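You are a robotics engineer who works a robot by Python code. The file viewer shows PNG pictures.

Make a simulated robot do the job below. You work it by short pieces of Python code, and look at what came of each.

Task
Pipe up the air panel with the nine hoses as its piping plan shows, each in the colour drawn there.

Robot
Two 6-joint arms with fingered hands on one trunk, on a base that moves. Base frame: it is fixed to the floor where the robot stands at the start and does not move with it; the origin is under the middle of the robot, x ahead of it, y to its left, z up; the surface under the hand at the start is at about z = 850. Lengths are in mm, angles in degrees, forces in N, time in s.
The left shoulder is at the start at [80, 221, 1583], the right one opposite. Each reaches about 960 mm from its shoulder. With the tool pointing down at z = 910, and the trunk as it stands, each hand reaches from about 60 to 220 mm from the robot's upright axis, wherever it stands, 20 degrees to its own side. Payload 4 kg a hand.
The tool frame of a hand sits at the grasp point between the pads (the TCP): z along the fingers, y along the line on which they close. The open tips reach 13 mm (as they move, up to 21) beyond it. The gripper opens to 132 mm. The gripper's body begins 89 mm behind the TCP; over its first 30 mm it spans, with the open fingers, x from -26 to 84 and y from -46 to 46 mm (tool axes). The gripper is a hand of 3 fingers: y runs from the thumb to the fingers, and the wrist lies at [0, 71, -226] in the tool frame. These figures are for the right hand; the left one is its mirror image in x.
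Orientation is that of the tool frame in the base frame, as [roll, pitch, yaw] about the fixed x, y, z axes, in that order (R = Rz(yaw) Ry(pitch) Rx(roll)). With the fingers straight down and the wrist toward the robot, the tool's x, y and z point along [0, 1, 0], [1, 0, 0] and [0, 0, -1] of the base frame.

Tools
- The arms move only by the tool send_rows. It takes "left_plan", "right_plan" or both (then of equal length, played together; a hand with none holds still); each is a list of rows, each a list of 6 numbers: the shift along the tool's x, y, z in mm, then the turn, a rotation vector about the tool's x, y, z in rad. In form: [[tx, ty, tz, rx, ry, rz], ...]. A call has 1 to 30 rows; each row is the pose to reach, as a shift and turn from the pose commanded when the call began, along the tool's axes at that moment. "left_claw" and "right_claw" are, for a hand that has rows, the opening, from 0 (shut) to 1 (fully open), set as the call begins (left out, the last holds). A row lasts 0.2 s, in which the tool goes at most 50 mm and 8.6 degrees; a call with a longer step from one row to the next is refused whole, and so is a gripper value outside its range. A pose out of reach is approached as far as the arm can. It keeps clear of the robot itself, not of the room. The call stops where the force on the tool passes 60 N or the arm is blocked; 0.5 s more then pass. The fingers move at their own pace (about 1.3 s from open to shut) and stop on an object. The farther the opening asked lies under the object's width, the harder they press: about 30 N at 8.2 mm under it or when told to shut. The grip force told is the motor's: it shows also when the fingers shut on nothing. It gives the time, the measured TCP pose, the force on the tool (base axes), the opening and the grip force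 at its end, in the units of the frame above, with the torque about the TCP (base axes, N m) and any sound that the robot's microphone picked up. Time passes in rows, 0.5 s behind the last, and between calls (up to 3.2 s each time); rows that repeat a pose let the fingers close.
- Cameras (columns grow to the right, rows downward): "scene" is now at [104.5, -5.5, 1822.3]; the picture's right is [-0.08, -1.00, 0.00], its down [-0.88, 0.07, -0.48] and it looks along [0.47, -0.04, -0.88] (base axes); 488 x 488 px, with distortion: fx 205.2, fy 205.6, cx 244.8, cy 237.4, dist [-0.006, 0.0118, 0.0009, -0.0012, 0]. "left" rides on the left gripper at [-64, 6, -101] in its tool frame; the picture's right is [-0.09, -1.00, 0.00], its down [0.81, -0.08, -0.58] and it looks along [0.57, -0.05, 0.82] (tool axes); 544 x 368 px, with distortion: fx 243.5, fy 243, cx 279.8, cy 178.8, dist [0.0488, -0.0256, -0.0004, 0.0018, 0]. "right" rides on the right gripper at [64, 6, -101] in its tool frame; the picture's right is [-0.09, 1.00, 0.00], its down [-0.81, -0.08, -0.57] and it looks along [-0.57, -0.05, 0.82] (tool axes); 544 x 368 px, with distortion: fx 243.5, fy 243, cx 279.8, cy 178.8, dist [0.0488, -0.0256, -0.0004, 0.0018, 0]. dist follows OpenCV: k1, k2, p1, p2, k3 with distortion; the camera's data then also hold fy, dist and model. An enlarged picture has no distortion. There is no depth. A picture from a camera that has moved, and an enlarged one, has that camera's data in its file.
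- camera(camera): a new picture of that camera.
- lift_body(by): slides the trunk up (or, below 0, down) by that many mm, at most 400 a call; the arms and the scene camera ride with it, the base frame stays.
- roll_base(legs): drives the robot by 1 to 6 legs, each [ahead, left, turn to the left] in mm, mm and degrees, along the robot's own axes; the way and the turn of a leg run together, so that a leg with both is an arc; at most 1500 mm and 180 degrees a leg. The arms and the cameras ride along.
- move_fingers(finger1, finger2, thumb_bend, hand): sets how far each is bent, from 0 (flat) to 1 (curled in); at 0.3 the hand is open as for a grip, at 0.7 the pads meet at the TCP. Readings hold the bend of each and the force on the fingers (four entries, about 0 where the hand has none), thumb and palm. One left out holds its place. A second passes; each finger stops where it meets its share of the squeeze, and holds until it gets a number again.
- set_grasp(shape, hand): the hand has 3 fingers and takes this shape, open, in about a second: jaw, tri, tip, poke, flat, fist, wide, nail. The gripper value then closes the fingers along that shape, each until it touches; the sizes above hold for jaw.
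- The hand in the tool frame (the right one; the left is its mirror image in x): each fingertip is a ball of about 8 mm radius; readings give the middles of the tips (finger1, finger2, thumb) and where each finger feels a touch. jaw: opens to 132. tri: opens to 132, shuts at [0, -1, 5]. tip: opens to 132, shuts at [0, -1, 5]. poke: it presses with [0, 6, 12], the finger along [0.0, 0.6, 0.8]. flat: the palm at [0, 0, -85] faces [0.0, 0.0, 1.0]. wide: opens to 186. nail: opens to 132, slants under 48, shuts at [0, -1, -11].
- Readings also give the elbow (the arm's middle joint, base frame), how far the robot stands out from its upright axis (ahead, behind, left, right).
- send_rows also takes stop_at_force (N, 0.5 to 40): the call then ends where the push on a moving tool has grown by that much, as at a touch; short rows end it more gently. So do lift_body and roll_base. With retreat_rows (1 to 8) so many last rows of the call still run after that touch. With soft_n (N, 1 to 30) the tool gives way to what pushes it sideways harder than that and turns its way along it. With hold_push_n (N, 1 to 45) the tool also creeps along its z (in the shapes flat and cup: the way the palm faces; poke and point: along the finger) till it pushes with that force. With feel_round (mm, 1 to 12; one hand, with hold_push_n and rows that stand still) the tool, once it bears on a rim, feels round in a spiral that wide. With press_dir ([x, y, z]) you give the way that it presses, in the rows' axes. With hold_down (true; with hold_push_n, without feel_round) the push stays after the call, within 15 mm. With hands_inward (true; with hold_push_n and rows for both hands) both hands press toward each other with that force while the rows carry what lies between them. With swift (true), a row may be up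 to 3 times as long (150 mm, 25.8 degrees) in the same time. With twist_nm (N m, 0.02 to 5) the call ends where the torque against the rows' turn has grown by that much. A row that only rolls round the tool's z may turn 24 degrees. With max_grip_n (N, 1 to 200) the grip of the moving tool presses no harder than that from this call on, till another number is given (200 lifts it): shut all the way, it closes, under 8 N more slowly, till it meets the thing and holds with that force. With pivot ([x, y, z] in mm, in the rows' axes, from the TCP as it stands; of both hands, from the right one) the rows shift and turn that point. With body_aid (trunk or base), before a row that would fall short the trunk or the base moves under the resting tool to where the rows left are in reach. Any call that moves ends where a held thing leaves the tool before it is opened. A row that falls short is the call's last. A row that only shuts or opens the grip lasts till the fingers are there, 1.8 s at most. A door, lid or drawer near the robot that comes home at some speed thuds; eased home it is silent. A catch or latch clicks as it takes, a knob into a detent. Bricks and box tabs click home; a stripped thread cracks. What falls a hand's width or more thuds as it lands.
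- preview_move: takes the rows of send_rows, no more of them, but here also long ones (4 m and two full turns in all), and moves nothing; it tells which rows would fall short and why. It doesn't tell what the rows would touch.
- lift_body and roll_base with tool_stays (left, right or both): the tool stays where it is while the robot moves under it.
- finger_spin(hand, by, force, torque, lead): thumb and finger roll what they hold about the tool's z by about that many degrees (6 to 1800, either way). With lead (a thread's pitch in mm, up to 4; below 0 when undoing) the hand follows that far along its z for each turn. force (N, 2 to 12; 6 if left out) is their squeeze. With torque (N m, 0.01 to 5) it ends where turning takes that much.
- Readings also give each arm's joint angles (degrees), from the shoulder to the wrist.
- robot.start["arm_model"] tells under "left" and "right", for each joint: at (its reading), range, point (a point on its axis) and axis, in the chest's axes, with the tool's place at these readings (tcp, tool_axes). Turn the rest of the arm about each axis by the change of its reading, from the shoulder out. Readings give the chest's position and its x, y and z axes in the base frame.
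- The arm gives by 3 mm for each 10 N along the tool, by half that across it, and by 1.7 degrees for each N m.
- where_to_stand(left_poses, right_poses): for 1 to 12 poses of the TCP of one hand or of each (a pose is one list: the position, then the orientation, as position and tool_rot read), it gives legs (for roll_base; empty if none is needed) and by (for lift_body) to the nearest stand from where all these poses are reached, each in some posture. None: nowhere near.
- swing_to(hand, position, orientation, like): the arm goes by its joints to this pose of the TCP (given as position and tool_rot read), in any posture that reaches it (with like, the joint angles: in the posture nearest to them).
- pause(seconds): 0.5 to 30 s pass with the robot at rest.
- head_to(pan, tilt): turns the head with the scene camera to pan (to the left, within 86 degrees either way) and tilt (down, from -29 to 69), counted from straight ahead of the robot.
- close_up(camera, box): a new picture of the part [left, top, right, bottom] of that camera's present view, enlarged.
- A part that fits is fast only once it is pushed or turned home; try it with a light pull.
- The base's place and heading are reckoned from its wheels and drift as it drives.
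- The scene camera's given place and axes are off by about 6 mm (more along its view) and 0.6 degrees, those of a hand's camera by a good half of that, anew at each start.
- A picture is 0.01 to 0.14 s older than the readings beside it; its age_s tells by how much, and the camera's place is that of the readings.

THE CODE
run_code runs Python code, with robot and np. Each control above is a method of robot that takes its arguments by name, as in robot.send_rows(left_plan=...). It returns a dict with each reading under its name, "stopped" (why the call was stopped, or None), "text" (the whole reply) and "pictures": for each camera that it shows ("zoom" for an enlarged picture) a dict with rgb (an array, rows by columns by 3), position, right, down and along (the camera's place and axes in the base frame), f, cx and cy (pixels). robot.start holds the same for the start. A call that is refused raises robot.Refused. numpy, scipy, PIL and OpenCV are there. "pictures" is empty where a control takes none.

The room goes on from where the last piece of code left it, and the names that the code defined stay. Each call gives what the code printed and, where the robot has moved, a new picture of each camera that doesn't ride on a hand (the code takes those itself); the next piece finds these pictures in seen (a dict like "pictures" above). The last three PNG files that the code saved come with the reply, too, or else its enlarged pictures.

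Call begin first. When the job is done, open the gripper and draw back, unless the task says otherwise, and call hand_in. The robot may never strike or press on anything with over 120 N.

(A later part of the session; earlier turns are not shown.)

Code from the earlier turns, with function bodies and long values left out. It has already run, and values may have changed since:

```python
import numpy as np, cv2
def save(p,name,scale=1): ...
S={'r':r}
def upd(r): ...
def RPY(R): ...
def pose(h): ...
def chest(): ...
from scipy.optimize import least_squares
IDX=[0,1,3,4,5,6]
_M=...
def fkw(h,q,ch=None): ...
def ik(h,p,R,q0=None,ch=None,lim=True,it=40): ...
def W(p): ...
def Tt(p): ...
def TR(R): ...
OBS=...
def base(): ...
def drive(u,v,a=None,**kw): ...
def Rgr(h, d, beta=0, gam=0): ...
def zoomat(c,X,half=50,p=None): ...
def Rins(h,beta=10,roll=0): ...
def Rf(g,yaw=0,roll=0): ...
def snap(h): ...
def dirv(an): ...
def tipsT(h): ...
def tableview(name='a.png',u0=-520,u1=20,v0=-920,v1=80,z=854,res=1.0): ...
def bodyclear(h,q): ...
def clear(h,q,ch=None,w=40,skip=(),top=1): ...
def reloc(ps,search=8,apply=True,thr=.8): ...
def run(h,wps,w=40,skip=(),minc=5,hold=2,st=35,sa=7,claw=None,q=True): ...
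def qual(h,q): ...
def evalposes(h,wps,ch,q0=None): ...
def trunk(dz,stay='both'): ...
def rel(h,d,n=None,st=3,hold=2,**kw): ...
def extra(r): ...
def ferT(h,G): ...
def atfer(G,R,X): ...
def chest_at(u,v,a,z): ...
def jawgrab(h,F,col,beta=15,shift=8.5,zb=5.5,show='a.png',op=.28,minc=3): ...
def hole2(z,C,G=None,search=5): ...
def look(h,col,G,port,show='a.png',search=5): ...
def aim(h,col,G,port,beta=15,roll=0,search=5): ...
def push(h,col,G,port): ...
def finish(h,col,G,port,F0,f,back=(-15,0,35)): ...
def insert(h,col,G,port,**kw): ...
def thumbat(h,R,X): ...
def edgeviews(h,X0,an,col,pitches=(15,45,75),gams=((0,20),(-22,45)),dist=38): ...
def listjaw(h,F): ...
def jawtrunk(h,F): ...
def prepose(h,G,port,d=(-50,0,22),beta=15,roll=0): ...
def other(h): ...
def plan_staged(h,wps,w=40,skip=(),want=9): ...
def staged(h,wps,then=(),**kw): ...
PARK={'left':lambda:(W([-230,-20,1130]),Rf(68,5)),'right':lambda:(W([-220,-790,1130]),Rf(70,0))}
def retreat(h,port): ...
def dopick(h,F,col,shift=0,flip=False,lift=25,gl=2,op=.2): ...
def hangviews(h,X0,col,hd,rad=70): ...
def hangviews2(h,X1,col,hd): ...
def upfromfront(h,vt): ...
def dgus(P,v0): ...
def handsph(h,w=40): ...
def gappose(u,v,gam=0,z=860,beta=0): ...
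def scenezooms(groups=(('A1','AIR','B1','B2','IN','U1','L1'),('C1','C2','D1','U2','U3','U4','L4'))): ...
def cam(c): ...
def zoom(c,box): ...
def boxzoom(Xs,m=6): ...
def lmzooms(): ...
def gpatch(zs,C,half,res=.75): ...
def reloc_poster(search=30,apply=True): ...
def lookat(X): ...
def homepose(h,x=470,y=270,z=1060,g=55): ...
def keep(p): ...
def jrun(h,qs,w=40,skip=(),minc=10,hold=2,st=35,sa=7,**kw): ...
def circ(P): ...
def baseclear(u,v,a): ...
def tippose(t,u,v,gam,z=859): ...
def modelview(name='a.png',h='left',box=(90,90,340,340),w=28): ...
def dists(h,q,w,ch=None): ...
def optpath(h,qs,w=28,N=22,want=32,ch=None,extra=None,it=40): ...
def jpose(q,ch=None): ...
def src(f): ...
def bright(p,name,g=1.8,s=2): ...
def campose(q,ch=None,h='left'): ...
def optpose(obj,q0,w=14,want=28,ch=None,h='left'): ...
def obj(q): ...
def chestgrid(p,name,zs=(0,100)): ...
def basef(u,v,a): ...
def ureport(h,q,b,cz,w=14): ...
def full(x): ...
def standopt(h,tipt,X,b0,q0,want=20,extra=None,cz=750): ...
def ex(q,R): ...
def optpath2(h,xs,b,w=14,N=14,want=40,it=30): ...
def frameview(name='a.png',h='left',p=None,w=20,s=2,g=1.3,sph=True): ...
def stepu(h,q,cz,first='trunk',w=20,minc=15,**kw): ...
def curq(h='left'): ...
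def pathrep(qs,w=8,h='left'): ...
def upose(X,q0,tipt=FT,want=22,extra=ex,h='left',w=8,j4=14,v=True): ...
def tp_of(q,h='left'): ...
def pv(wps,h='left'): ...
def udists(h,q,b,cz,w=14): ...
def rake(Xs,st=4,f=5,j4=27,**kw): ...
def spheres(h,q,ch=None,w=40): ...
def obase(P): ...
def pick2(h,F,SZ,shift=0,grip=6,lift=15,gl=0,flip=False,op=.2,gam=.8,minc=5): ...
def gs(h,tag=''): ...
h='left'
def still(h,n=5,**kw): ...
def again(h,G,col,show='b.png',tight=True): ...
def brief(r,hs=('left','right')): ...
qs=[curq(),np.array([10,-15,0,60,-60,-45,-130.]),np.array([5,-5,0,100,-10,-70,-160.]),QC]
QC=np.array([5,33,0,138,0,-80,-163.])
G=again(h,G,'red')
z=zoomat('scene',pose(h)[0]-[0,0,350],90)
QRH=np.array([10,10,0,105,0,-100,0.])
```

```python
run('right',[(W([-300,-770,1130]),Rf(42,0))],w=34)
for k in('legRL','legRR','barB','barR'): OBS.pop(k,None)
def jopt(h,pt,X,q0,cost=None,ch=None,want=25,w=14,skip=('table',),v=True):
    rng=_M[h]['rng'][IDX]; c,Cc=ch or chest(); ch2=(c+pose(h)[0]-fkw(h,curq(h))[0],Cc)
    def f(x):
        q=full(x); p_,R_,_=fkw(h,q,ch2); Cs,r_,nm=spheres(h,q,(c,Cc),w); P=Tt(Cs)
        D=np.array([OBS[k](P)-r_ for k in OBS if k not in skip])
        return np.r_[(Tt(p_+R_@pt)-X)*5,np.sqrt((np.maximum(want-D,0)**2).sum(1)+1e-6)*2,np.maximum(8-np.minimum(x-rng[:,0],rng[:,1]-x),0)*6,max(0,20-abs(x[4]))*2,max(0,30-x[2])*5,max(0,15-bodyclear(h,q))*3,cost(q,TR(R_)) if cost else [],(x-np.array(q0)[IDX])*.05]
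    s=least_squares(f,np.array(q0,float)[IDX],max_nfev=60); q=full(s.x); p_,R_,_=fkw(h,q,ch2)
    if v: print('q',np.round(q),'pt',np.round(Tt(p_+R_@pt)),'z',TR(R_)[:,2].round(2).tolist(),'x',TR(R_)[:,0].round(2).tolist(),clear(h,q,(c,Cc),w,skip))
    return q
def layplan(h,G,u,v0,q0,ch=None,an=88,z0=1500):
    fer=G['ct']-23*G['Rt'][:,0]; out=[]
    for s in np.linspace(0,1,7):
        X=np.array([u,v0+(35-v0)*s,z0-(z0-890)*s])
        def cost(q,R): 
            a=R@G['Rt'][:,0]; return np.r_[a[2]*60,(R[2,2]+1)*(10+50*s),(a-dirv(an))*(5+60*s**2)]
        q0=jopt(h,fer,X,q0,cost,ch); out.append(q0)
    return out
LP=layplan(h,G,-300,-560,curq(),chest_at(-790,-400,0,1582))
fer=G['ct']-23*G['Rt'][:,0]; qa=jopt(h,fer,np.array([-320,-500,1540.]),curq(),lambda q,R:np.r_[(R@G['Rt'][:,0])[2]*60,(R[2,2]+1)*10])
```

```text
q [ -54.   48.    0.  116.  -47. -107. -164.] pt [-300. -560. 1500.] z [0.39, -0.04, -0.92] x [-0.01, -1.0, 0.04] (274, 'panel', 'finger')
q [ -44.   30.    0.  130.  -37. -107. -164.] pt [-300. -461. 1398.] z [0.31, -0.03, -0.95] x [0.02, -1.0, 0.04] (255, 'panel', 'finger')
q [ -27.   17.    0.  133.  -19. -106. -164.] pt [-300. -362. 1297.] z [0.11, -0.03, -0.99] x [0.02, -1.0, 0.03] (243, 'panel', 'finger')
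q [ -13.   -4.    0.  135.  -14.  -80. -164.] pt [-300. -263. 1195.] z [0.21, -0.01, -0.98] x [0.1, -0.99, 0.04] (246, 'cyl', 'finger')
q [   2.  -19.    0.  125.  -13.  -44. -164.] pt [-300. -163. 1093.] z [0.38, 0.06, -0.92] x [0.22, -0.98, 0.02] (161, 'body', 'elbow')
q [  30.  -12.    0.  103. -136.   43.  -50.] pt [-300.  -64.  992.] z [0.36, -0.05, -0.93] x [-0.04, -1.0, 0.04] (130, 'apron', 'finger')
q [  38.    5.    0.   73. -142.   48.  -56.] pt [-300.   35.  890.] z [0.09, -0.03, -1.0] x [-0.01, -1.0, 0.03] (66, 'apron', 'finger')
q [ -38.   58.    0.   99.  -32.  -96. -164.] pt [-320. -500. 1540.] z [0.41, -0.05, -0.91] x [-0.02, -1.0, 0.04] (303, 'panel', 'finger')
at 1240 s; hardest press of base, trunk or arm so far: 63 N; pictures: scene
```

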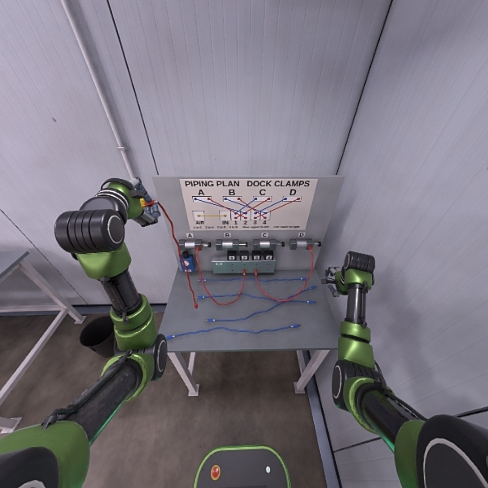

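```python
def layplan(h,G,u,v0,q0,ch=None,an=88,z0=1500):
    fer=G['ct']-23*G['Rt'][:,0]; out=[]
    for s in np.linspace(0,1,7):
        X=np.array([u,v0+(35-v0)*s,z0-(z0-890)*s])
        def cost(q,R): 
            a=R@G['Rt'][:,0]; return np.r_[a[2]*60,(R[2,2]+1)*(10+80*s),(a-dirv(an))*(5+60*s**2),max(0,q[5]+30)*3]
        q0=jopt(h,fer,X,q0,cost,ch); out.append(q0)
    return out
LP=layplan(h,G,-300,-560,qa,chest_at(-895,-400,0,1480))
```

```text
q [ -43.   69.    0.   91.  -36. -107. -164.] pt [-300. -560. 1500.] z [0.31, -0.04, -0.95] x [-0.01, -1.0, 0.04] (268, 'panel', 'finger')
q [ -36.   51.    0.  110.  -38. -107. -164.] pt [-300. -461. 1398.] z [0.33, 0.01, -0.95] x [0.15, -0.99, 0.04] (259, 'panel', 'finger')
q [ -24.   37.    0.  119.  -25. -107. -164.] pt [-300. -362. 1297.] z [0.21, -0.01, -0.98] x [0.17, -0.98, 0.04] (252, 'panel', 'finger')
q [ -11.   21.    0.  123.  -16.  -95. -164.] pt [-300. -263. 1195.] z [0.2, -0.01, -0.98] x [0.22, -0.98, 0.05] (248, 'cyl', 'finger')
q [   1.    5.    0.  121.  -13.  -69. -164.] pt [-300. -163. 1093.] z [0.32, 0.05, -0.95] x [0.29, -0.96, 0.05] (224, 'cyl', 'finger')
q [  12.   -2.    0.  108.  -14.  -43. -164.] pt [-300.  -64.  992.] z [0.39, 0.14, -0.91] x [0.39, -0.92, 0.02] (129, 'apron', 'finger')
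q [  22.    4.    0.   86.  -17.  -30. -164.] pt [-300.   35.  890.] z [0.3, 0.22, -0.93] x [0.49, -0.87, -0.05] (45, 'apron', 'finger')
at 1240 s; hardest press of base, trunk or arm so far: 63 N; pictures: none, as the robot has not moved
```

```python
r=jrun(h,[qa],w=8,minc=40,st=18,sa=4); gs(h)
drive(-895,-350,tool_stays='both'); trunk(1480-chest()[0][2]); gs(h)
LP=layplan(h,G,-295,-560,curq(),z0=1510); r=jrun(h,LP[:1],w=8,minc=40,st=12,sa=4); upd(robot.pause(seconds=2)); gs(h)
z=zoomat('scene',W([-300,-560,900]),60); bright(z,'a.png',1.1,1.5)
```

```text
jrun left 22 (272, 'panel', 'finger')
left T [-317.6 -481.6 1535.6] F [-0.4  0.6 -0.7] w 7.4 g 13.2 q [ -38   58    0   99  -32  -96 -164]
 w 7.4 g 13.2 ff [6.3, 4.6] 10.4 tips [[-12.3, 11.3, -11.1], [12.1, 12.1, -11.3], [-0.4, -11.8, -12.1]] touch [[-6.9, 5.8, -4.2], [9.9, 6.0, -3.8], [-0.4, -7.4, -10.2]] F [-0.2 -0.3 -0.3]
base [-897.5 -347.3    0.5] None [629.0, 290.0, 320.0, 480.0]
 w 7.2 g 12.9 ff [6.2, 4.6] 10.3 tips [[-12.3, 11.3, -11.1], [12.1, 12.1, -11.3], [-0.4, -11.8, -12.1]] touch [[-7.1, 6.0, -3.0], [10.4, 5.2, -4.2], [0.1, -6.8, -10.1]] F [ 0.2 -1.  -0.6]
q [ -46.   60.    0.   90.  -35.  -97. -158.] pt [-295. -560. 1510.] z [0.32, -0.05, -0.95] x [-0.05, -1.0, 0.04] (267, 'panel', 'finger')
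q [ -36.   49.    0.   98.  -25. -106. -159.] pt [-295. -461. 1407.] z [0.09, -0.03, -1.0] x [0.02, -1.0, 0.03] (237, 'panel', 'finger')
q [ -24.   37.    0.  102.  -13. -105. -163.] pt [-295. -362. 1303.] z [-0.08, -0.03, -1.0] x [0.0, -1.0, 0.03] (228, 'panel', 'finger')
q [ -14.   19.    0.  110.  -11.  -88. -164.] pt [-295. -263. 1200.] z [0.05, -0.03, -1.0] x [0.08, -1.0, 0.03] (235, 'cyl', 'finger')
q [  -4.    3.    0.  108.  -12.  -58. -164.] pt [-295. -163. 1097.] z [0.26, 0.01, -0.97] x [0.17, -0.99, 0.03] (212, 'cyl', 'finger')
q [   7.   -1.    0.   93.  -14.  -32. -164.] pt [-295.  -64.  993.] z [0.36, 0.09, -0.93] x [0.27, -0.96, 0.01] (131, 'apron', 'finger')
q [  16.   12.    0.   64.  -17.  -29. -164.] pt [-295.   35.  890.] z [0.1, 0.15, -0.98] x [0.39, -0.92, -0.09] (53, 'apron', 'finger')
jrun left 6 (269, 'panel', 'finger')
left T [-293.3 -537.5 1504.8] F [ 0.3 -0.2  0.4] w 7.2 g 13.2 q [ -46   60    0   90  -35  -97 -158]
 w 6.8 g 13.3 ff [7.2, 4.4] 11.1 tips [[-12.3, 11.3, -11.1], [12.1, 12.1, -11.3], [-0.4, -11.8, -12.1]] touch [[-6.7, 5.9, -4.0], [10.1, 6.1, -4.0], [0.4, -6.8, -9.1]] F [ 0.   0.1 -0.4]
at 1255 s; hardest press of base, trunk or arm so far: 63 N; pictures: scene, a.png
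```

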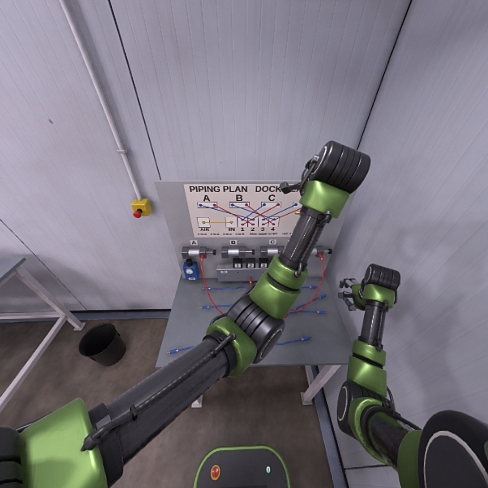

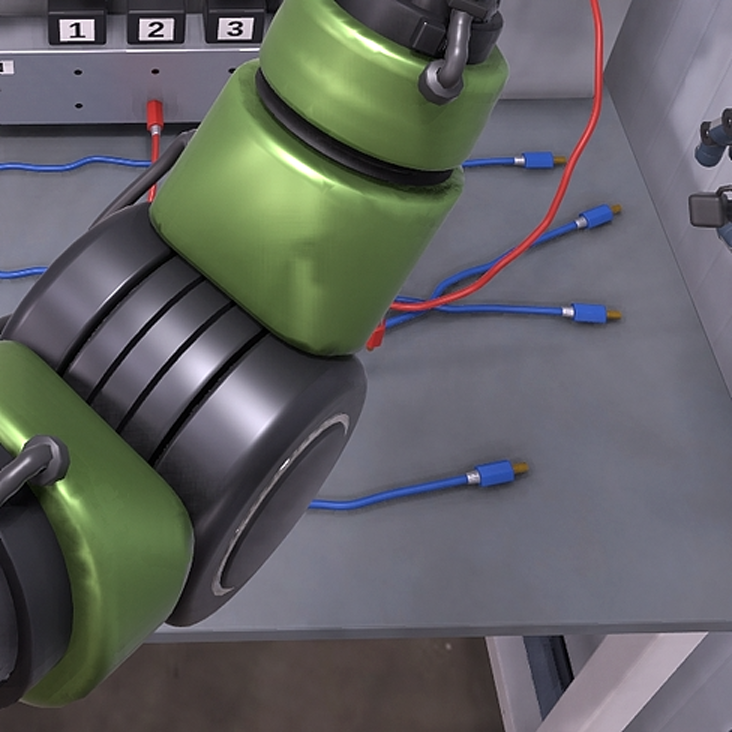

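```python
r=jrun(h,LP[1:],w=8,minc=30,st=18,sa=4); gs(h); tableview(); G=again(h,G,'red')
```

```text
jrun left 54 (40, 'table', 'finger')
left T [-303.2   57.3  891.2] F [ 0.   0.3 -0.2] w 7.2 g 12.9 q [  16   12    0   65  -18  -30 -164]
 w 7.2 g 12.9 ff [6.8, 5.3] 11.8 tips [[-12.3, 11.3, -11.1], [12.1, 12.1, -11.3], [0.1, -11.8, -11.8]] touch [[-7.7, 6.3, -4.4], [10.0, 5.7, -4.7], [-0.1, -6.9, -10.1]] F [ 0.3  0.4 -0. ]
inhand c [-2.7 -1.7 -4.7] beta -4.1 yaw -0.6 roll 53 n 63 med 0.03
at 1269 s; hardest press of base, trunk or arm so far: 63 N; pictures: scene, a.png, b.png
```

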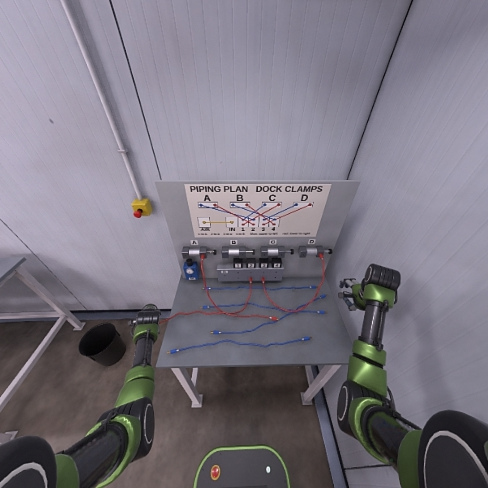

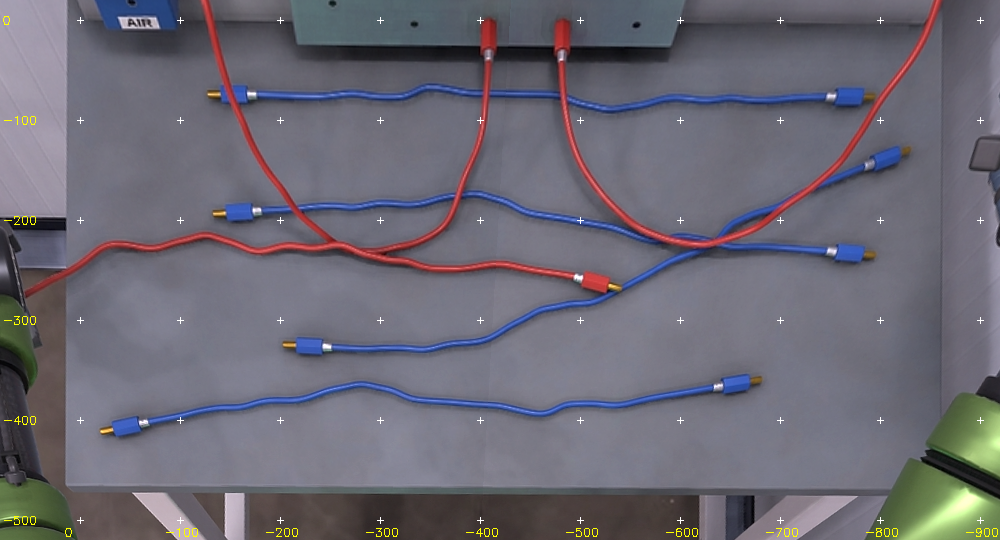

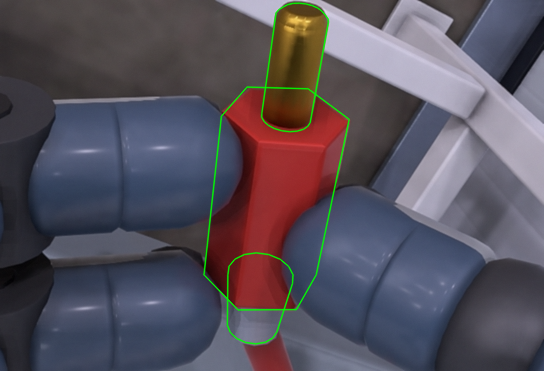

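```python
fer=G['ct']-23*G['Rt'][:,0]
def cost(q,R): 
    a=R@G['Rt'][:,0]; return np.r_[a[2]*100,(R[2,2]+1)*90,(a-dirv(95))*60,max(0,q[5]+28)*3]
q1=jopt(h,fer,np.array([-245,50,875.]),curq(),cost,want=10,skip=('table','apron')); q2=jopt(h,fer,np.array([-245,48,855.]),q1,cost,want=10,skip=('table','apron'))
r=jrun(h,[q1,q2],w=8,minc=5,st=10,sa=3,skip=('table',),stop_at_force=4); print(ferT(h,G),tipsT(h)); tableview('b.png')
```

```text
q [  18.   34.    0.   31.  -11.  -27. -164.] pt [-245.   50.  875.] z [-0.03, -0.01, -1.0] x [0.44, -0.9, -0.0] (117, 'legFL', 'finger')
q [  16.   31.    0.   30.  -35.  -22. -136.] pt [-246.   48.  856.] z [0.05, 0.06, -1.0] x [0.54, -0.84, -0.02] (98, 'legFL', 'finger')
jrun left 13 (44, 'apron', 'finger')
left T [-259.3   65.3  851.6] F [ 0.1  0.5 -1.3] w 6.2 g 13.3 q [  16   30    0   31  -34  -22 -137]
[-247.3   48.8  854.3] [[-276.    68.9  862.1]
 [-262.3   48.8  862.1]
 [-249.    71.2  862.5]]
at 1273 s; hardest press of base, trunk or arm so far: 63 N; pictures: scene, b.png
```

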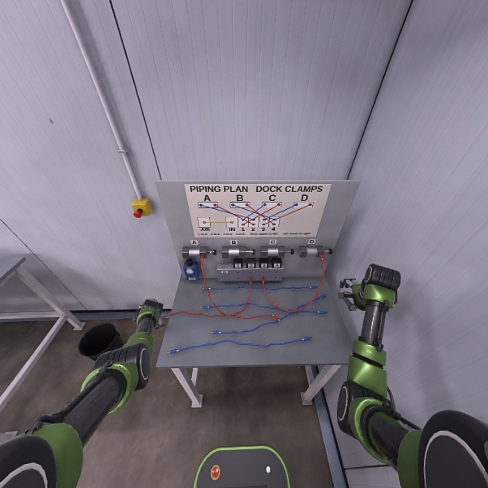

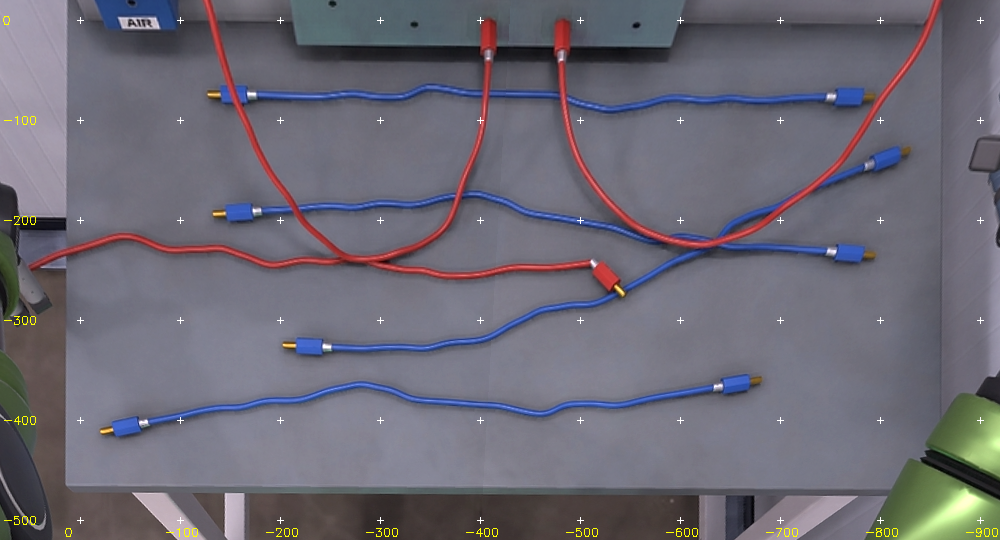

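```python
still(h,6,left_claw=.35,max_grip_n=30); rel(h,[-10,-10,45],st=8); upd(robot.pause(seconds=1)); save(snap(h),'b.png',1.5)
qs=[np.array([15,18,0,75,-20,-50,-110.]),np.array([20,15,0,100,0,-90,0.])]
r=jrun(h,qs,w=46,minc=20); print(Tt(pose(h)[0]))
drive(-745,-400,0,tool_stays='both'); trunk(1582-chest()[0][2]); lookat([0,-400,1100]); reloc_poster(); tableview('a.png',v1=130)
```

```text
jrun left 27 (65, 'table', 'finger')
left T [-221.5   93.7 1171.4] F [ 0.4 -0.3 -0.2] w 46.0 g 0.0 q [ 20  15   0 100   0 -90   0]
[-221.5   93.7 1171.4]
base [-889.1 -346.1    0.2] None [692.0, 290.0, 465.0, 477.0]
poster n 14 shift [-1.6, -1.91, -0.1] med 0.06
at 1289 s; hardest press of base, trunk or arm so far: 63 N; pictures: scene, b.png, a.png
```

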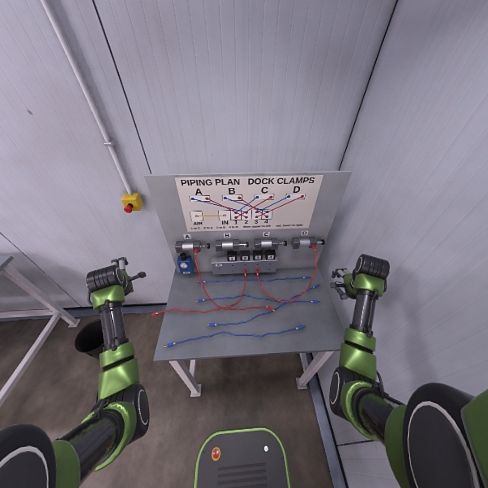

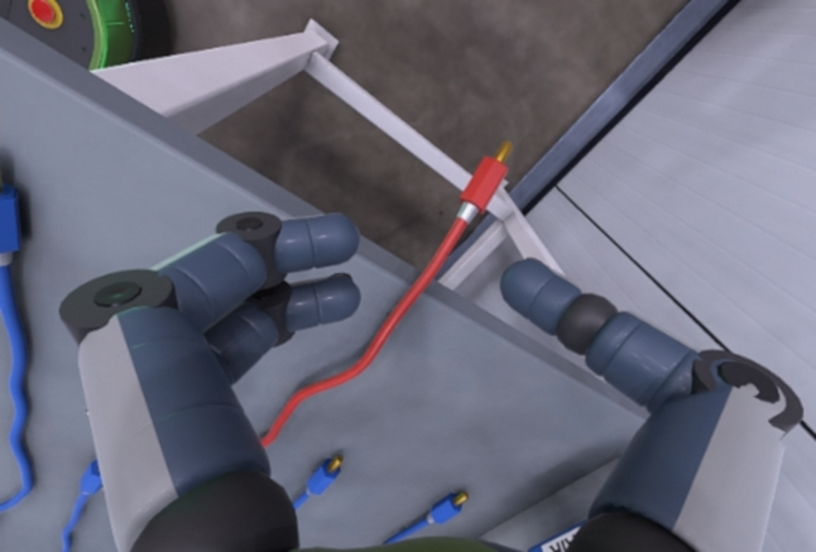

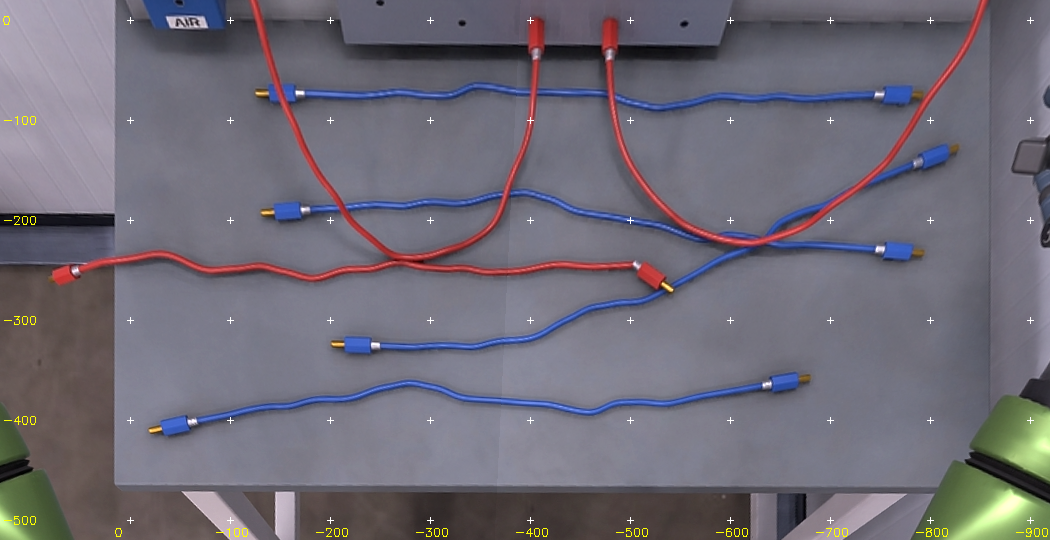

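```python
brief(S['r']); print(base(),chest()[0])
for hh in('left','right'):
    for b in((-820,-375,0),(-745,-400,0)):
        q,e=ik(hh,*pose(hh),ch=chest_at(*b,1582),lim=False); print(hh,b,np.round(q),round(e,1))
```

```text
left T [-221.3   94.9 1170.3] F [-0.9 -0.6 -1.3] w 46.0 g 0.1 q [ 21  14   0 100   0 -89  -1]
right T [-297.5 -770.  1127.8] F [0.9 0.  0.5] w 33.8 g 0.1 q [  27   15    0  101    1 -114  -26]
[-887.7 -345.6    0.3] [-179.9   51.6 1582.7]
left (-820, -375, 0) [ 28.   6.   0. 109.   3. -91.  -7.] 0.0
left (-745, -400, 0) [ 37.  -1.   0. 118.   7. -93. -15.] 0.0
right (-820, -375, 0) [  27.    5.    0.  114.    1. -117.  -27.] 0.0
right (-745, -400, 0) [  29.   -7.    0.  126.    1. -118.  -29.] 0.0
at 1289 s; hardest press of base, trunk or arm so far: 63 N; pictures: none, as the robot has not moved
```

```python
run('right',[(W([-290,-770,1150]),Rf(58,0))],w=34); drive(-745,-400,0,tool_stays='both'); reloc_poster()
X0=W([-255,66,842]); R=Rgr(h,dirv(105),0,20); staged(h,[(X0-R[:,2]*90,R)],w=46)
F=edgeviews(h,X0,105,'red'); listjaw(h,F)
```

```text
base [-753. -405.   -0.] None [551.0, 290.0, 521.0, 420.0]
poster n 14 shift [-2.59, 0.52, -0.12] med 0.07
staged [1581.] [9]
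free plug [-234.8   76.9  821.8] an 87.0 pitch 31.4 n 162 32 med 0.08 tri [0.57, 0.57] offs [array([-0.7, -0.5,  1. ])]
[ 1.   0.2 -0. ] [-0.1  0.5  0.8] [None, (21, -11), (37, -11), (47, -11)]
[ 0.6 -0.2 -0.8] [0.8 0.3 0.5] [None, (21, 37), (6, 37), (-7, 37)]
[-0.4 -0.2 -0.9] [ 0.9 -0.3 -0.3] [None, None, None, None]
[-1.   0.2 -0.2] [ 0.1 -0.5 -0.8] [None, None, None, None]
at 1303 s; hardest press of base, trunk or arm so far: 63 N; pictures: scene, a.png
```

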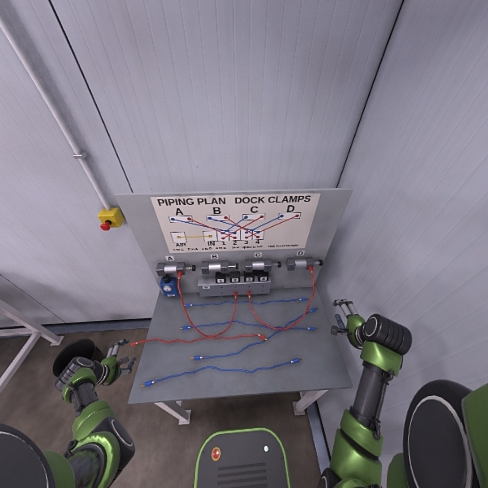

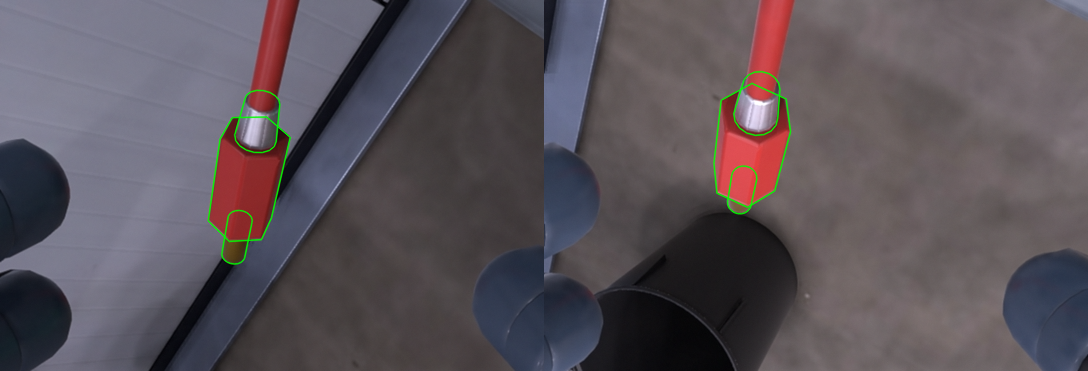

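```python
jawtrunk(h,F); G=jawgrab(h,F,'red',zb=4.0)
```

```text
trunk to (np.float64(14.406250421876889), np.int64(1542))
refit d [-0.2 -1.2 -0.2] n 81 med 0.05
w 9.1 g 29.9 [[-12.6, 8.5, 4.9], [12.0, 10.3, 4.8], [-0.3, -12.7, 2.5]] [10.5, 14.5, 0.1, 0.0, 28.0, 0.0]
inhand c [ 8.3 -1.   4.2] beta 18.0 yaw -2.9 roll 32 n 49 14 med 0.05 sd [1.2 0.7 0.5 1.7 0.4 0.5]
at 1311 s; hardest press of base, trunk or arm so far: 63 N; pictures: scene, a.png
```

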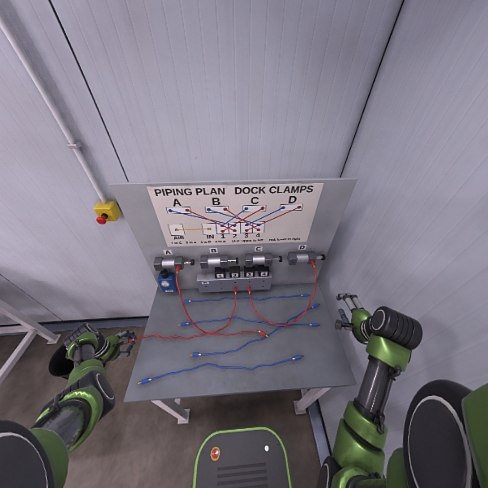

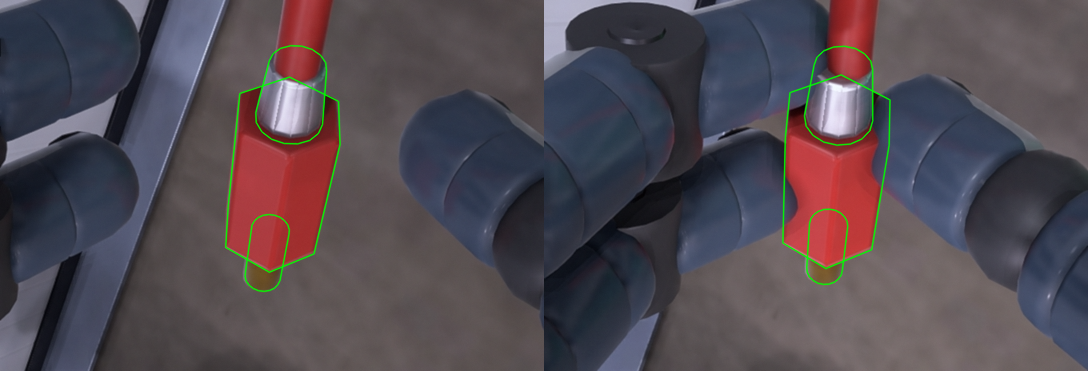

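```python
tp,tR=pose(h)
wps=[(tp+[0,0,70],tR),(W([-290,-90,1050]),Rgr(h,dirv(60),15,35)),(W([-300,-290,1280]),Rgr(h,dirv(10),50,15)),(W([-300,-480,1530]),Rgr(h,dirv(-25),70,0))]
r=staged(h,wps,w=14,st=22,sa=5); gs(h); upd(robot.pause(seconds=1.5)); tableview()
```

```text
staged [1543. 1582. 1582. 1582.] [15, 15, 2, -1]
Traceback (most recent call last):
  File "code194", line 3, in <module>
    r=staged(h,wps,w=14,st=22,sa=5); gs(h); upd(robot.pause(seconds=1.5)); tableview()
  File "code95", line 29, in staged
    if v>900: raise RuntimeError('no staged plan')
              ^^^^^^^^^^^^^^^^^^^^^^^^^^^^^^^^^^^^
RuntimeError: no staged plan
at 1311 s; hardest press of base, trunk or arm so far: 63 N; pictures: none, as the robot has not moved
```

```python
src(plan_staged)
def liftplan(h,G,Xs,q0,ch=None,an=0):
    fer=G['ct']-23*G['Rt'][:,0]; out=[]
    for X in Xs:
        def cost(q,R): return np.r_[(R@G['Rt'][:,0]-dirv(an))*6,q[4]*.08,q[6]*.05,max(0,q[5]+30)*3]
        q0=jopt(h,fer,np.array(X,float),q0,cost,ch); out.append(q0)
    return out
print(np.round(curq()),ferT(h,G)); c,Cc=chest()
LP=liftplan(h,G,[(-270,-40,1000),(-280,-200,1190),(-290,-360,1360),(-300,-500,1520)],curq(),(np.r_[c[:2],1582],Cc))
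```

```text
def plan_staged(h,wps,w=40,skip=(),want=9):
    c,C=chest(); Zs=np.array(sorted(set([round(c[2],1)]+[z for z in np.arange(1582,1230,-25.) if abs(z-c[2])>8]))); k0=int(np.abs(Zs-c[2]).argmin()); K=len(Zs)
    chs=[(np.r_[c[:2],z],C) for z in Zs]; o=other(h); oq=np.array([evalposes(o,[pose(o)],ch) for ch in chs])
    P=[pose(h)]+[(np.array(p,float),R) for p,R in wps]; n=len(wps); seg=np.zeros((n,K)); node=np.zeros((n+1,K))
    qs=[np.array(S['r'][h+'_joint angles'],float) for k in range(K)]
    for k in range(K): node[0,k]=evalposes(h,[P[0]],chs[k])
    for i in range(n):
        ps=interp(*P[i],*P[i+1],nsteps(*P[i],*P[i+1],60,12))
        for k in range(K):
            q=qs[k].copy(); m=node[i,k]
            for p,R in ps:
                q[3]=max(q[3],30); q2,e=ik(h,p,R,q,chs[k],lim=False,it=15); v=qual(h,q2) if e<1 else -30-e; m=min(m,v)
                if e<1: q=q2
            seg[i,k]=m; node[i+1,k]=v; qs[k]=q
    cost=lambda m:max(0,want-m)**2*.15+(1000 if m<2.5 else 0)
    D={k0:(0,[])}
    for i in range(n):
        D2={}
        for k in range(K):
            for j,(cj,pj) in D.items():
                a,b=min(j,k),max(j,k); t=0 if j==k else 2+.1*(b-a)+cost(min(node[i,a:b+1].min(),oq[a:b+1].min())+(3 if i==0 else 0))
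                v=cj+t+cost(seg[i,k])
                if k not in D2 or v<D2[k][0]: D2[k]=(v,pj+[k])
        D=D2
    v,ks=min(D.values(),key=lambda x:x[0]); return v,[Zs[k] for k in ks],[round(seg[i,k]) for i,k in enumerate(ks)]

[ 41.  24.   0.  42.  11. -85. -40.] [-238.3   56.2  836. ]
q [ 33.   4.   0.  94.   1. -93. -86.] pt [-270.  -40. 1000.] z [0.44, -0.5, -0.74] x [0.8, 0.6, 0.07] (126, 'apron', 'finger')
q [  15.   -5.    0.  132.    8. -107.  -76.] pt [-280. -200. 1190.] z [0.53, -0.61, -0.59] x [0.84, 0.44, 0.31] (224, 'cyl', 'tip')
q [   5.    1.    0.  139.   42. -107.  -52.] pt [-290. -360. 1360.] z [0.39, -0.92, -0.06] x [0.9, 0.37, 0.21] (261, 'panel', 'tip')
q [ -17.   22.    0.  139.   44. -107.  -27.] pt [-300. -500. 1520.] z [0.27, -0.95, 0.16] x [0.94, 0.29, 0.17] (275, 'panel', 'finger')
at 1311 s; hardest press of base, trunk or arm so far: 63 N; pictures: none, as the robot has not moved
```

```python
run(h,[(tp+[0,0,70],tR)],w=14,st=20); trunk(1582-chest()[0][2]); r=jrun(h,LP,w=14,minc=25,st=22,sa=5); gs(h); upd(robot.pause(seconds=1.5)); tableview()
```

```text
jrun left 49 (54, 'table', 'finger')
left T [-286.4 -499.2 1519.9] F [-0.1  0.3 -0.2] w 9.2 g 30.2 q [ -17   21    0  140   44 -107  -27]
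 w 9.2 g 30.2 ff [8.0, 15.5] 28.7 tips [[-12.6, 8.5, 4.9], [12.0, 10.3, 4.8], [-0.6, -12.5, 1.9]] touch [[-11.0, 4.5, 1.1], [11.1, 6.0, 4.5], [-0.6, -7.5, 3.1]] F [-0.3 -0.4 -0.5]
at 1329 s; hardest press of base, trunk or arm so far: 63 N; pictures: scene, a.png
```

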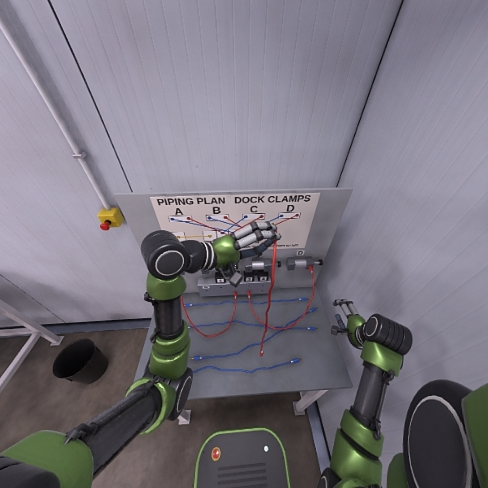

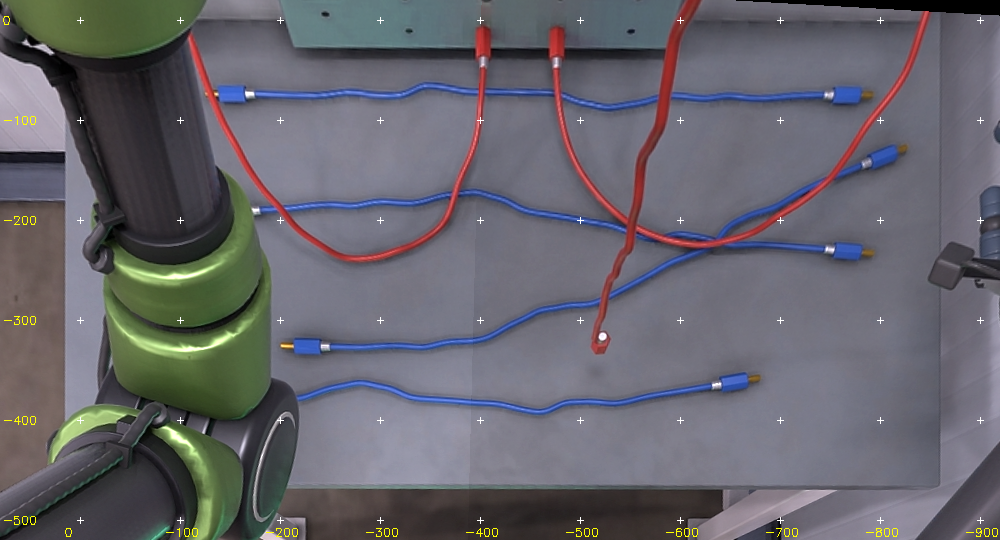

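```python
def otherarm(P,h):
    o=other(h); key=(o,tuple(S['r'][o+'_joint angles']),tuple(np.round(chest()[0])))
    if _OA.get('k')!=key: C_,r_,nm=spheres(o,curq(o),None,max(S['r'][o+'_grip_width'],14)); _OA.update(k=key,P=Tt(C_)[1:],r=r_[1:])
    return (np.linalg.norm(P[:,None]-_OA['P'][None],axis=2)-_OA['r']).min(1)
_OA={}; ACT=['left']
_spheres2=spheres
def spheres(h,q,ch=None,w=40):
    ACT[0]=h; return _spheres2(h,q,ch,w)
def _oa(P):
    h_=ACT[0]; d=otherarm(P,h_); ACT[0]=h_; return d
OBS['arm']=_oa
print(clear('left',curq(),w=14,top=3),clear('right',curq('right'),w=34,top=3))
drive(-950,-400,tool_stays='right'); upd(robot.pause(seconds=1)); print(ferT(h,G))
LP=liftplan(h,G,[(-520,-600,1480),(-520,-630,1250),(-520,-640,1020),(-420,-620,980),(-330,-590,980)],curq())
```

```text
[(264, 'arm', 'cam'), (278, 'panel', 'finger'), (334, 'table', 'elbow'), (761, 'body', 'elbow')] [(64, 'wallR', 'wrist'), (180, 'body', 'elbow'), (236, 'cyl', 'tip'), (244, 'arm', 'up')]
base [-949.8 -399.9    0.3] None [679.0, 290.0, 309.0, 425.0]
[-500.7 -494.6 1518.1]
q [ -39.   21.    0.  136.   19. -107.  -16.] pt [-520. -600. 1480.] z [0.39, -0.92, 0.03] x [0.91, 0.4, 0.09] (160, 'arm', 'cam')
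q [ -46.   11.    0.  118.    4. -102.  -22.] pt [-520. -630. 1250.] z [0.38, -0.84, -0.4] x [0.92, 0.37, 0.11] (54, 'arm', 'finger')
q [-51.  10.   0.  85.  -5. -82. -22.] pt [-520. -640. 1020.] z [0.34, -0.7, -0.62] x [0.94, 0.31, 0.17] (82, 'arm', 'wrist')
q [-42.  19.   0.  66.  -7. -69. -26.] pt [-420. -620.  980.] z [0.42, -0.68, -0.6] x [0.9, 0.36, 0.23] (104, 'apron', 'finger')
q [-35.  28.   0.  52.  -7. -60. -31.] pt [-330. -590.  980.] z [0.48, -0.66, -0.58] x [0.88, 0.39, 0.27] (104, 'apron', 'finger')
at 1338 s; hardest press of base, trunk or arm so far: 63 N; pictures: scene
```

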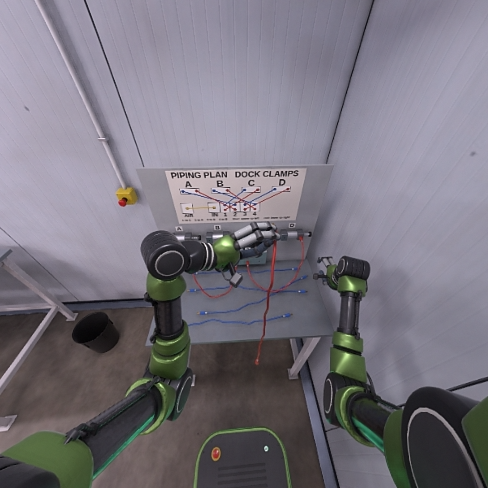

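```python
r=jrun(h,LP,w=14,minc=25,st=22,sa=5); gs(h); upd(robot.pause(seconds=1)); z=zoomat('scene',W([-450,-600,750]),80); bright(z,'a.png',1.2,1.5)
```

```text
jrun left 40 (53, 'arm', 'finger')
left T [-316.4 -586.2  980.2] F [ 0.7 -0.2 -0.1] w 9.3 g 30.5 q [-34  28   0  51  -7 -60 -31]
 w 9.3 g 30.5 ff [9.3, 15.8] 28.1 tips [[-12.2, 7.9, 3.7], [12.0, 10.3, 4.8], [-0.1, -11.5, 1.9]] touch [[-9.1, 3.5, 2.0], [10.8, 5.8, 5.6], [0.1, -7.5, 2.0]] F [ 0.7 -0.2 -0.9]
at 1352 s; hardest press of base, trunk or arm so far: 63 N; pictures: scene, a.png
```

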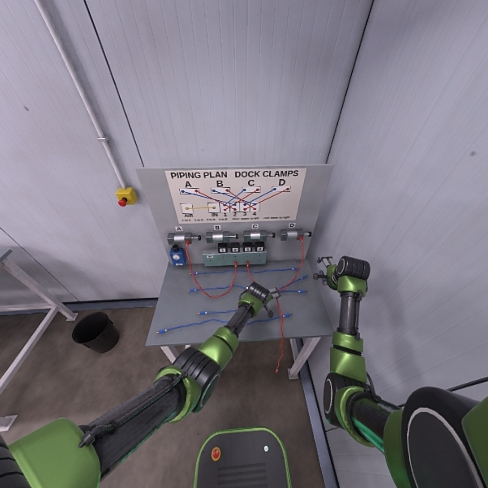

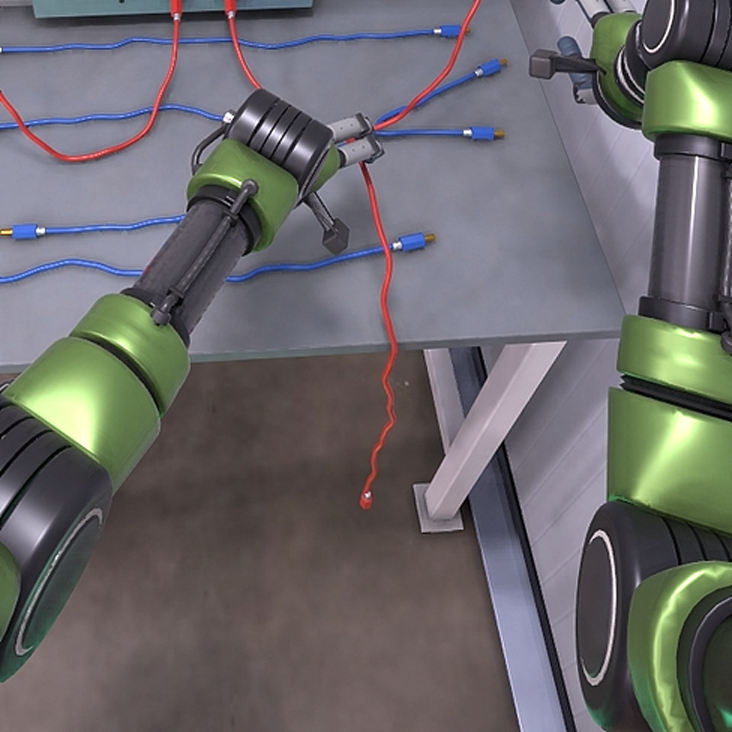

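```python
drive(-745,-400,tool_stays='both'); reloc_poster(); port='L4'; G=again(h,G,'red',None)
pp=prepose(h,G,port); fin=prepose(h,G,port,(18,0,0))
r=staged(h,[(W([-200,-560,985]),Rins(h,28)),pp],then=[fin],w=14,st=22,hold=3); print(reloc([snap(h)])); G=aim(h,'red',G,port)
```

```text
base [-741.6 -397.     0.1] None [475.0, 290.0, 320.0, 428.0]
poster n 14 shift [0.38, -2.36, -0.24] med 0.05
inhand c [ 8.1 -0.4  4.2] beta 23.1 yaw -3.5 roll 30 n 42 med 0.03
staged [1482. 1482. 1357.] [5, 5, 6]
Traceback (most recent call last):
  File "code199", line 3, in <module>
    r=staged(h,[(W([-200,-560,985]),Rins(h,28)),pp],then=[fin],w=14,st=22,hold=3); print(reloc([snap(h)])); G=aim(h,'red',G,port)
  File "code95", line 29, in staged
    if v>900: raise RuntimeError('no staged plan')
              ^^^^^^^^^^^^^^^^^^^^^^^^^^^^^^^^^^^^
RuntimeError: no staged plan
at 1361 s; hardest press of base, trunk or arm so far: 63 N; pictures: scene, 1185_zoom.png, 1187_zoom.png, 1189_zoom.png
```

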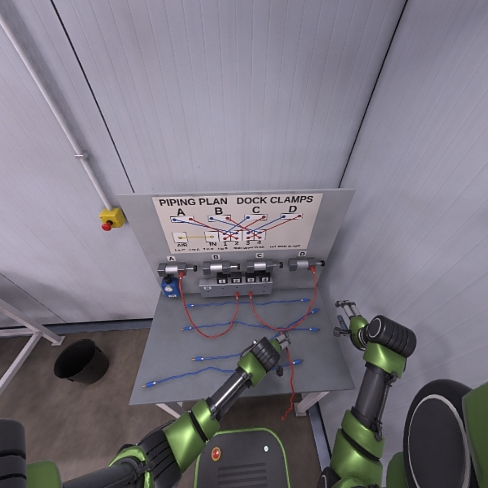

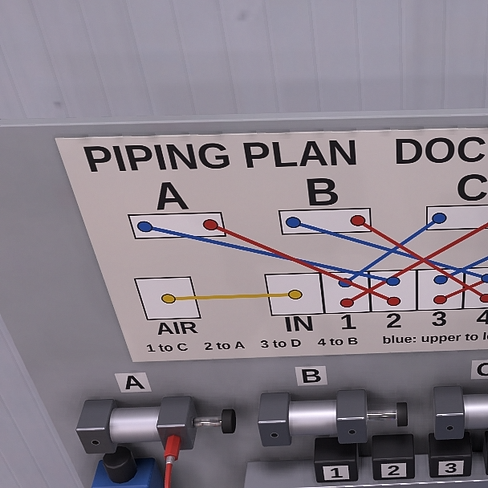

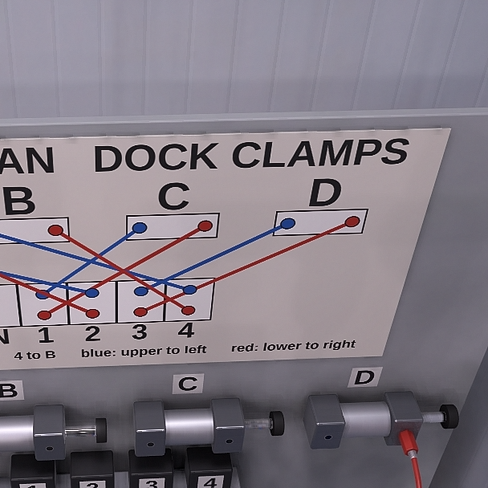

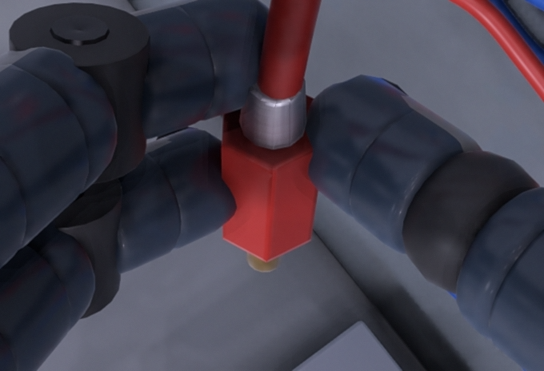

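```python
for b in((-745,-400,0),(-720,-440,0),(-700,-470,0)):
  for roll in(0,-15,15):
    fin=prepose(h,G,port,(18,0,0),roll=roll); row=[]
    for cz in(1582,1500,1420,1340):
        ch=chest_at(*b,cz); q,e=ik(h,*fin,ch=ch,lim=False); row.append((round(qual(h,q)),clear(h,q,ch,14)[:2]) if e<1 else None)
    print(b,roll,row)
  print('right',[round(evalposes('right',[pose('right')],chest_at(*b,cz))) for cz in(1582,1500,1420,1340)],[round(evalposes('right',[PARK['right']()],chest_at(*b,cz))) for cz in(1582,1500,1420,1340)])
```

```text
(-745, -400, 0) 0 [None, None, None, (12, (-5, 'mani'))]
(-745, -400, 0) -15 [None, None, (14, (-5, 'mani')), (18, (-5, 'mani'))]
(-745, -400, 0) 15 [None, None, None, None]
right [13, -3, -20, -37] [29, 19, 4, -11]
(-720, -440, 0) 0 [None, None, (16, (-5, 'mani')), (11, (-5, 'mani'))]
(-720, -440, 0) -15 [None, (14, (-5, 'mani')), (24, (-5, 'mani')), (13, (-5, 'mani'))]
(-720, -440, 0) 15 [None, None, None, (10, (-5, 'mani'))]
right [10, -1, -21, -41] [24, 13, 4, -13]
(-700, -470, 0) 0 [None, (12, (-5, 'mani')), (17, (-5, 'mani')), (8, (-5, 'mani'))]
(-700, -470, 0) -15 [None, (23, (-5, 'mani')), (21, (-5, 'mani')), (11, (-5, 'mani'))]
(-700, -470, 0) 15 [None, None, (12, (-5, 'mani')), (6, (-5, 'mani'))]
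right [-8, -4, -21, -45] [18, 9, 0, -14]
at 1361 s; hardest press of base, trunk or arm so far: 63 N; pictures: none, as the robot has not moved
```

```python
run('right',[(W([-240,-785,1110]),Rf(70,0))],w=34); drive(-720,-440,tool_stays='both'); reloc_poster()
RO=-15; pp=prepose(h,G,port,roll=RO); fin=prepose(h,G,port,(18,0,0),roll=RO)
r=staged(h,[(W([-200,-560,985]),Rins(h,30,RO)),pp],then=[fin],w=14,st=22,hold=3); print(reloc([snap(h)])); G=aim(h,'red',G,port,roll=RO)
```

```text
base [-721.  -441.2    0.1] None [503.0, 290.0, 322.0, 397.0]
poster n 14 shift [-0.34, 0.34, -0.04] med 0.06
staged [1507. 1507. 1507.] [12, 12, 11]
reloc ['U2', 'U3', 'U4', 'L4'] shift [-1.8 -1.2  0.1] rms 0.19
[-1.8 -1.2  0. ]
inhand c [8.3 0.1 4.5] beta 29.3 yaw -6.1 roll 27 n 31 0 med 0.04 sd [1.8 1.1 0.1 1.5 0.6 1.4]
  tip-port [-13.2   1.4  -3. ] dir [ 1.2 -6.7] hole (array([0. , 1.4, 1.3]), np.float64(3.71), 60, 0.03)
Traceback (most recent call last):
  File "code201", line 3, in <module>
    r=staged(h,[(W([-200,-560,985]),Rins(h,30,RO)),pp],then=[fin],w=14,st=22,hold=3); print(reloc([snap(h)])); G=aim(h,'red',G,port,roll=RO)
                                                                                                                 ~~~^^^^^^^^^^^^^^^^^^^^^^^^
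  File "code86", line 32, in aim
    if not f or G['npin']<6: Image.fromarray(im0).save('a.png'); raise RuntimeError('no hole or pin')
                                                                 ^^^^^^^^^^^^^^^^^^^^^^^^^^^^^^^^^^^^
RuntimeError: no hole or pin
at 1374 s; hardest press of base, trunk or arm so far: 63 N; pictures: scene, a.png
```

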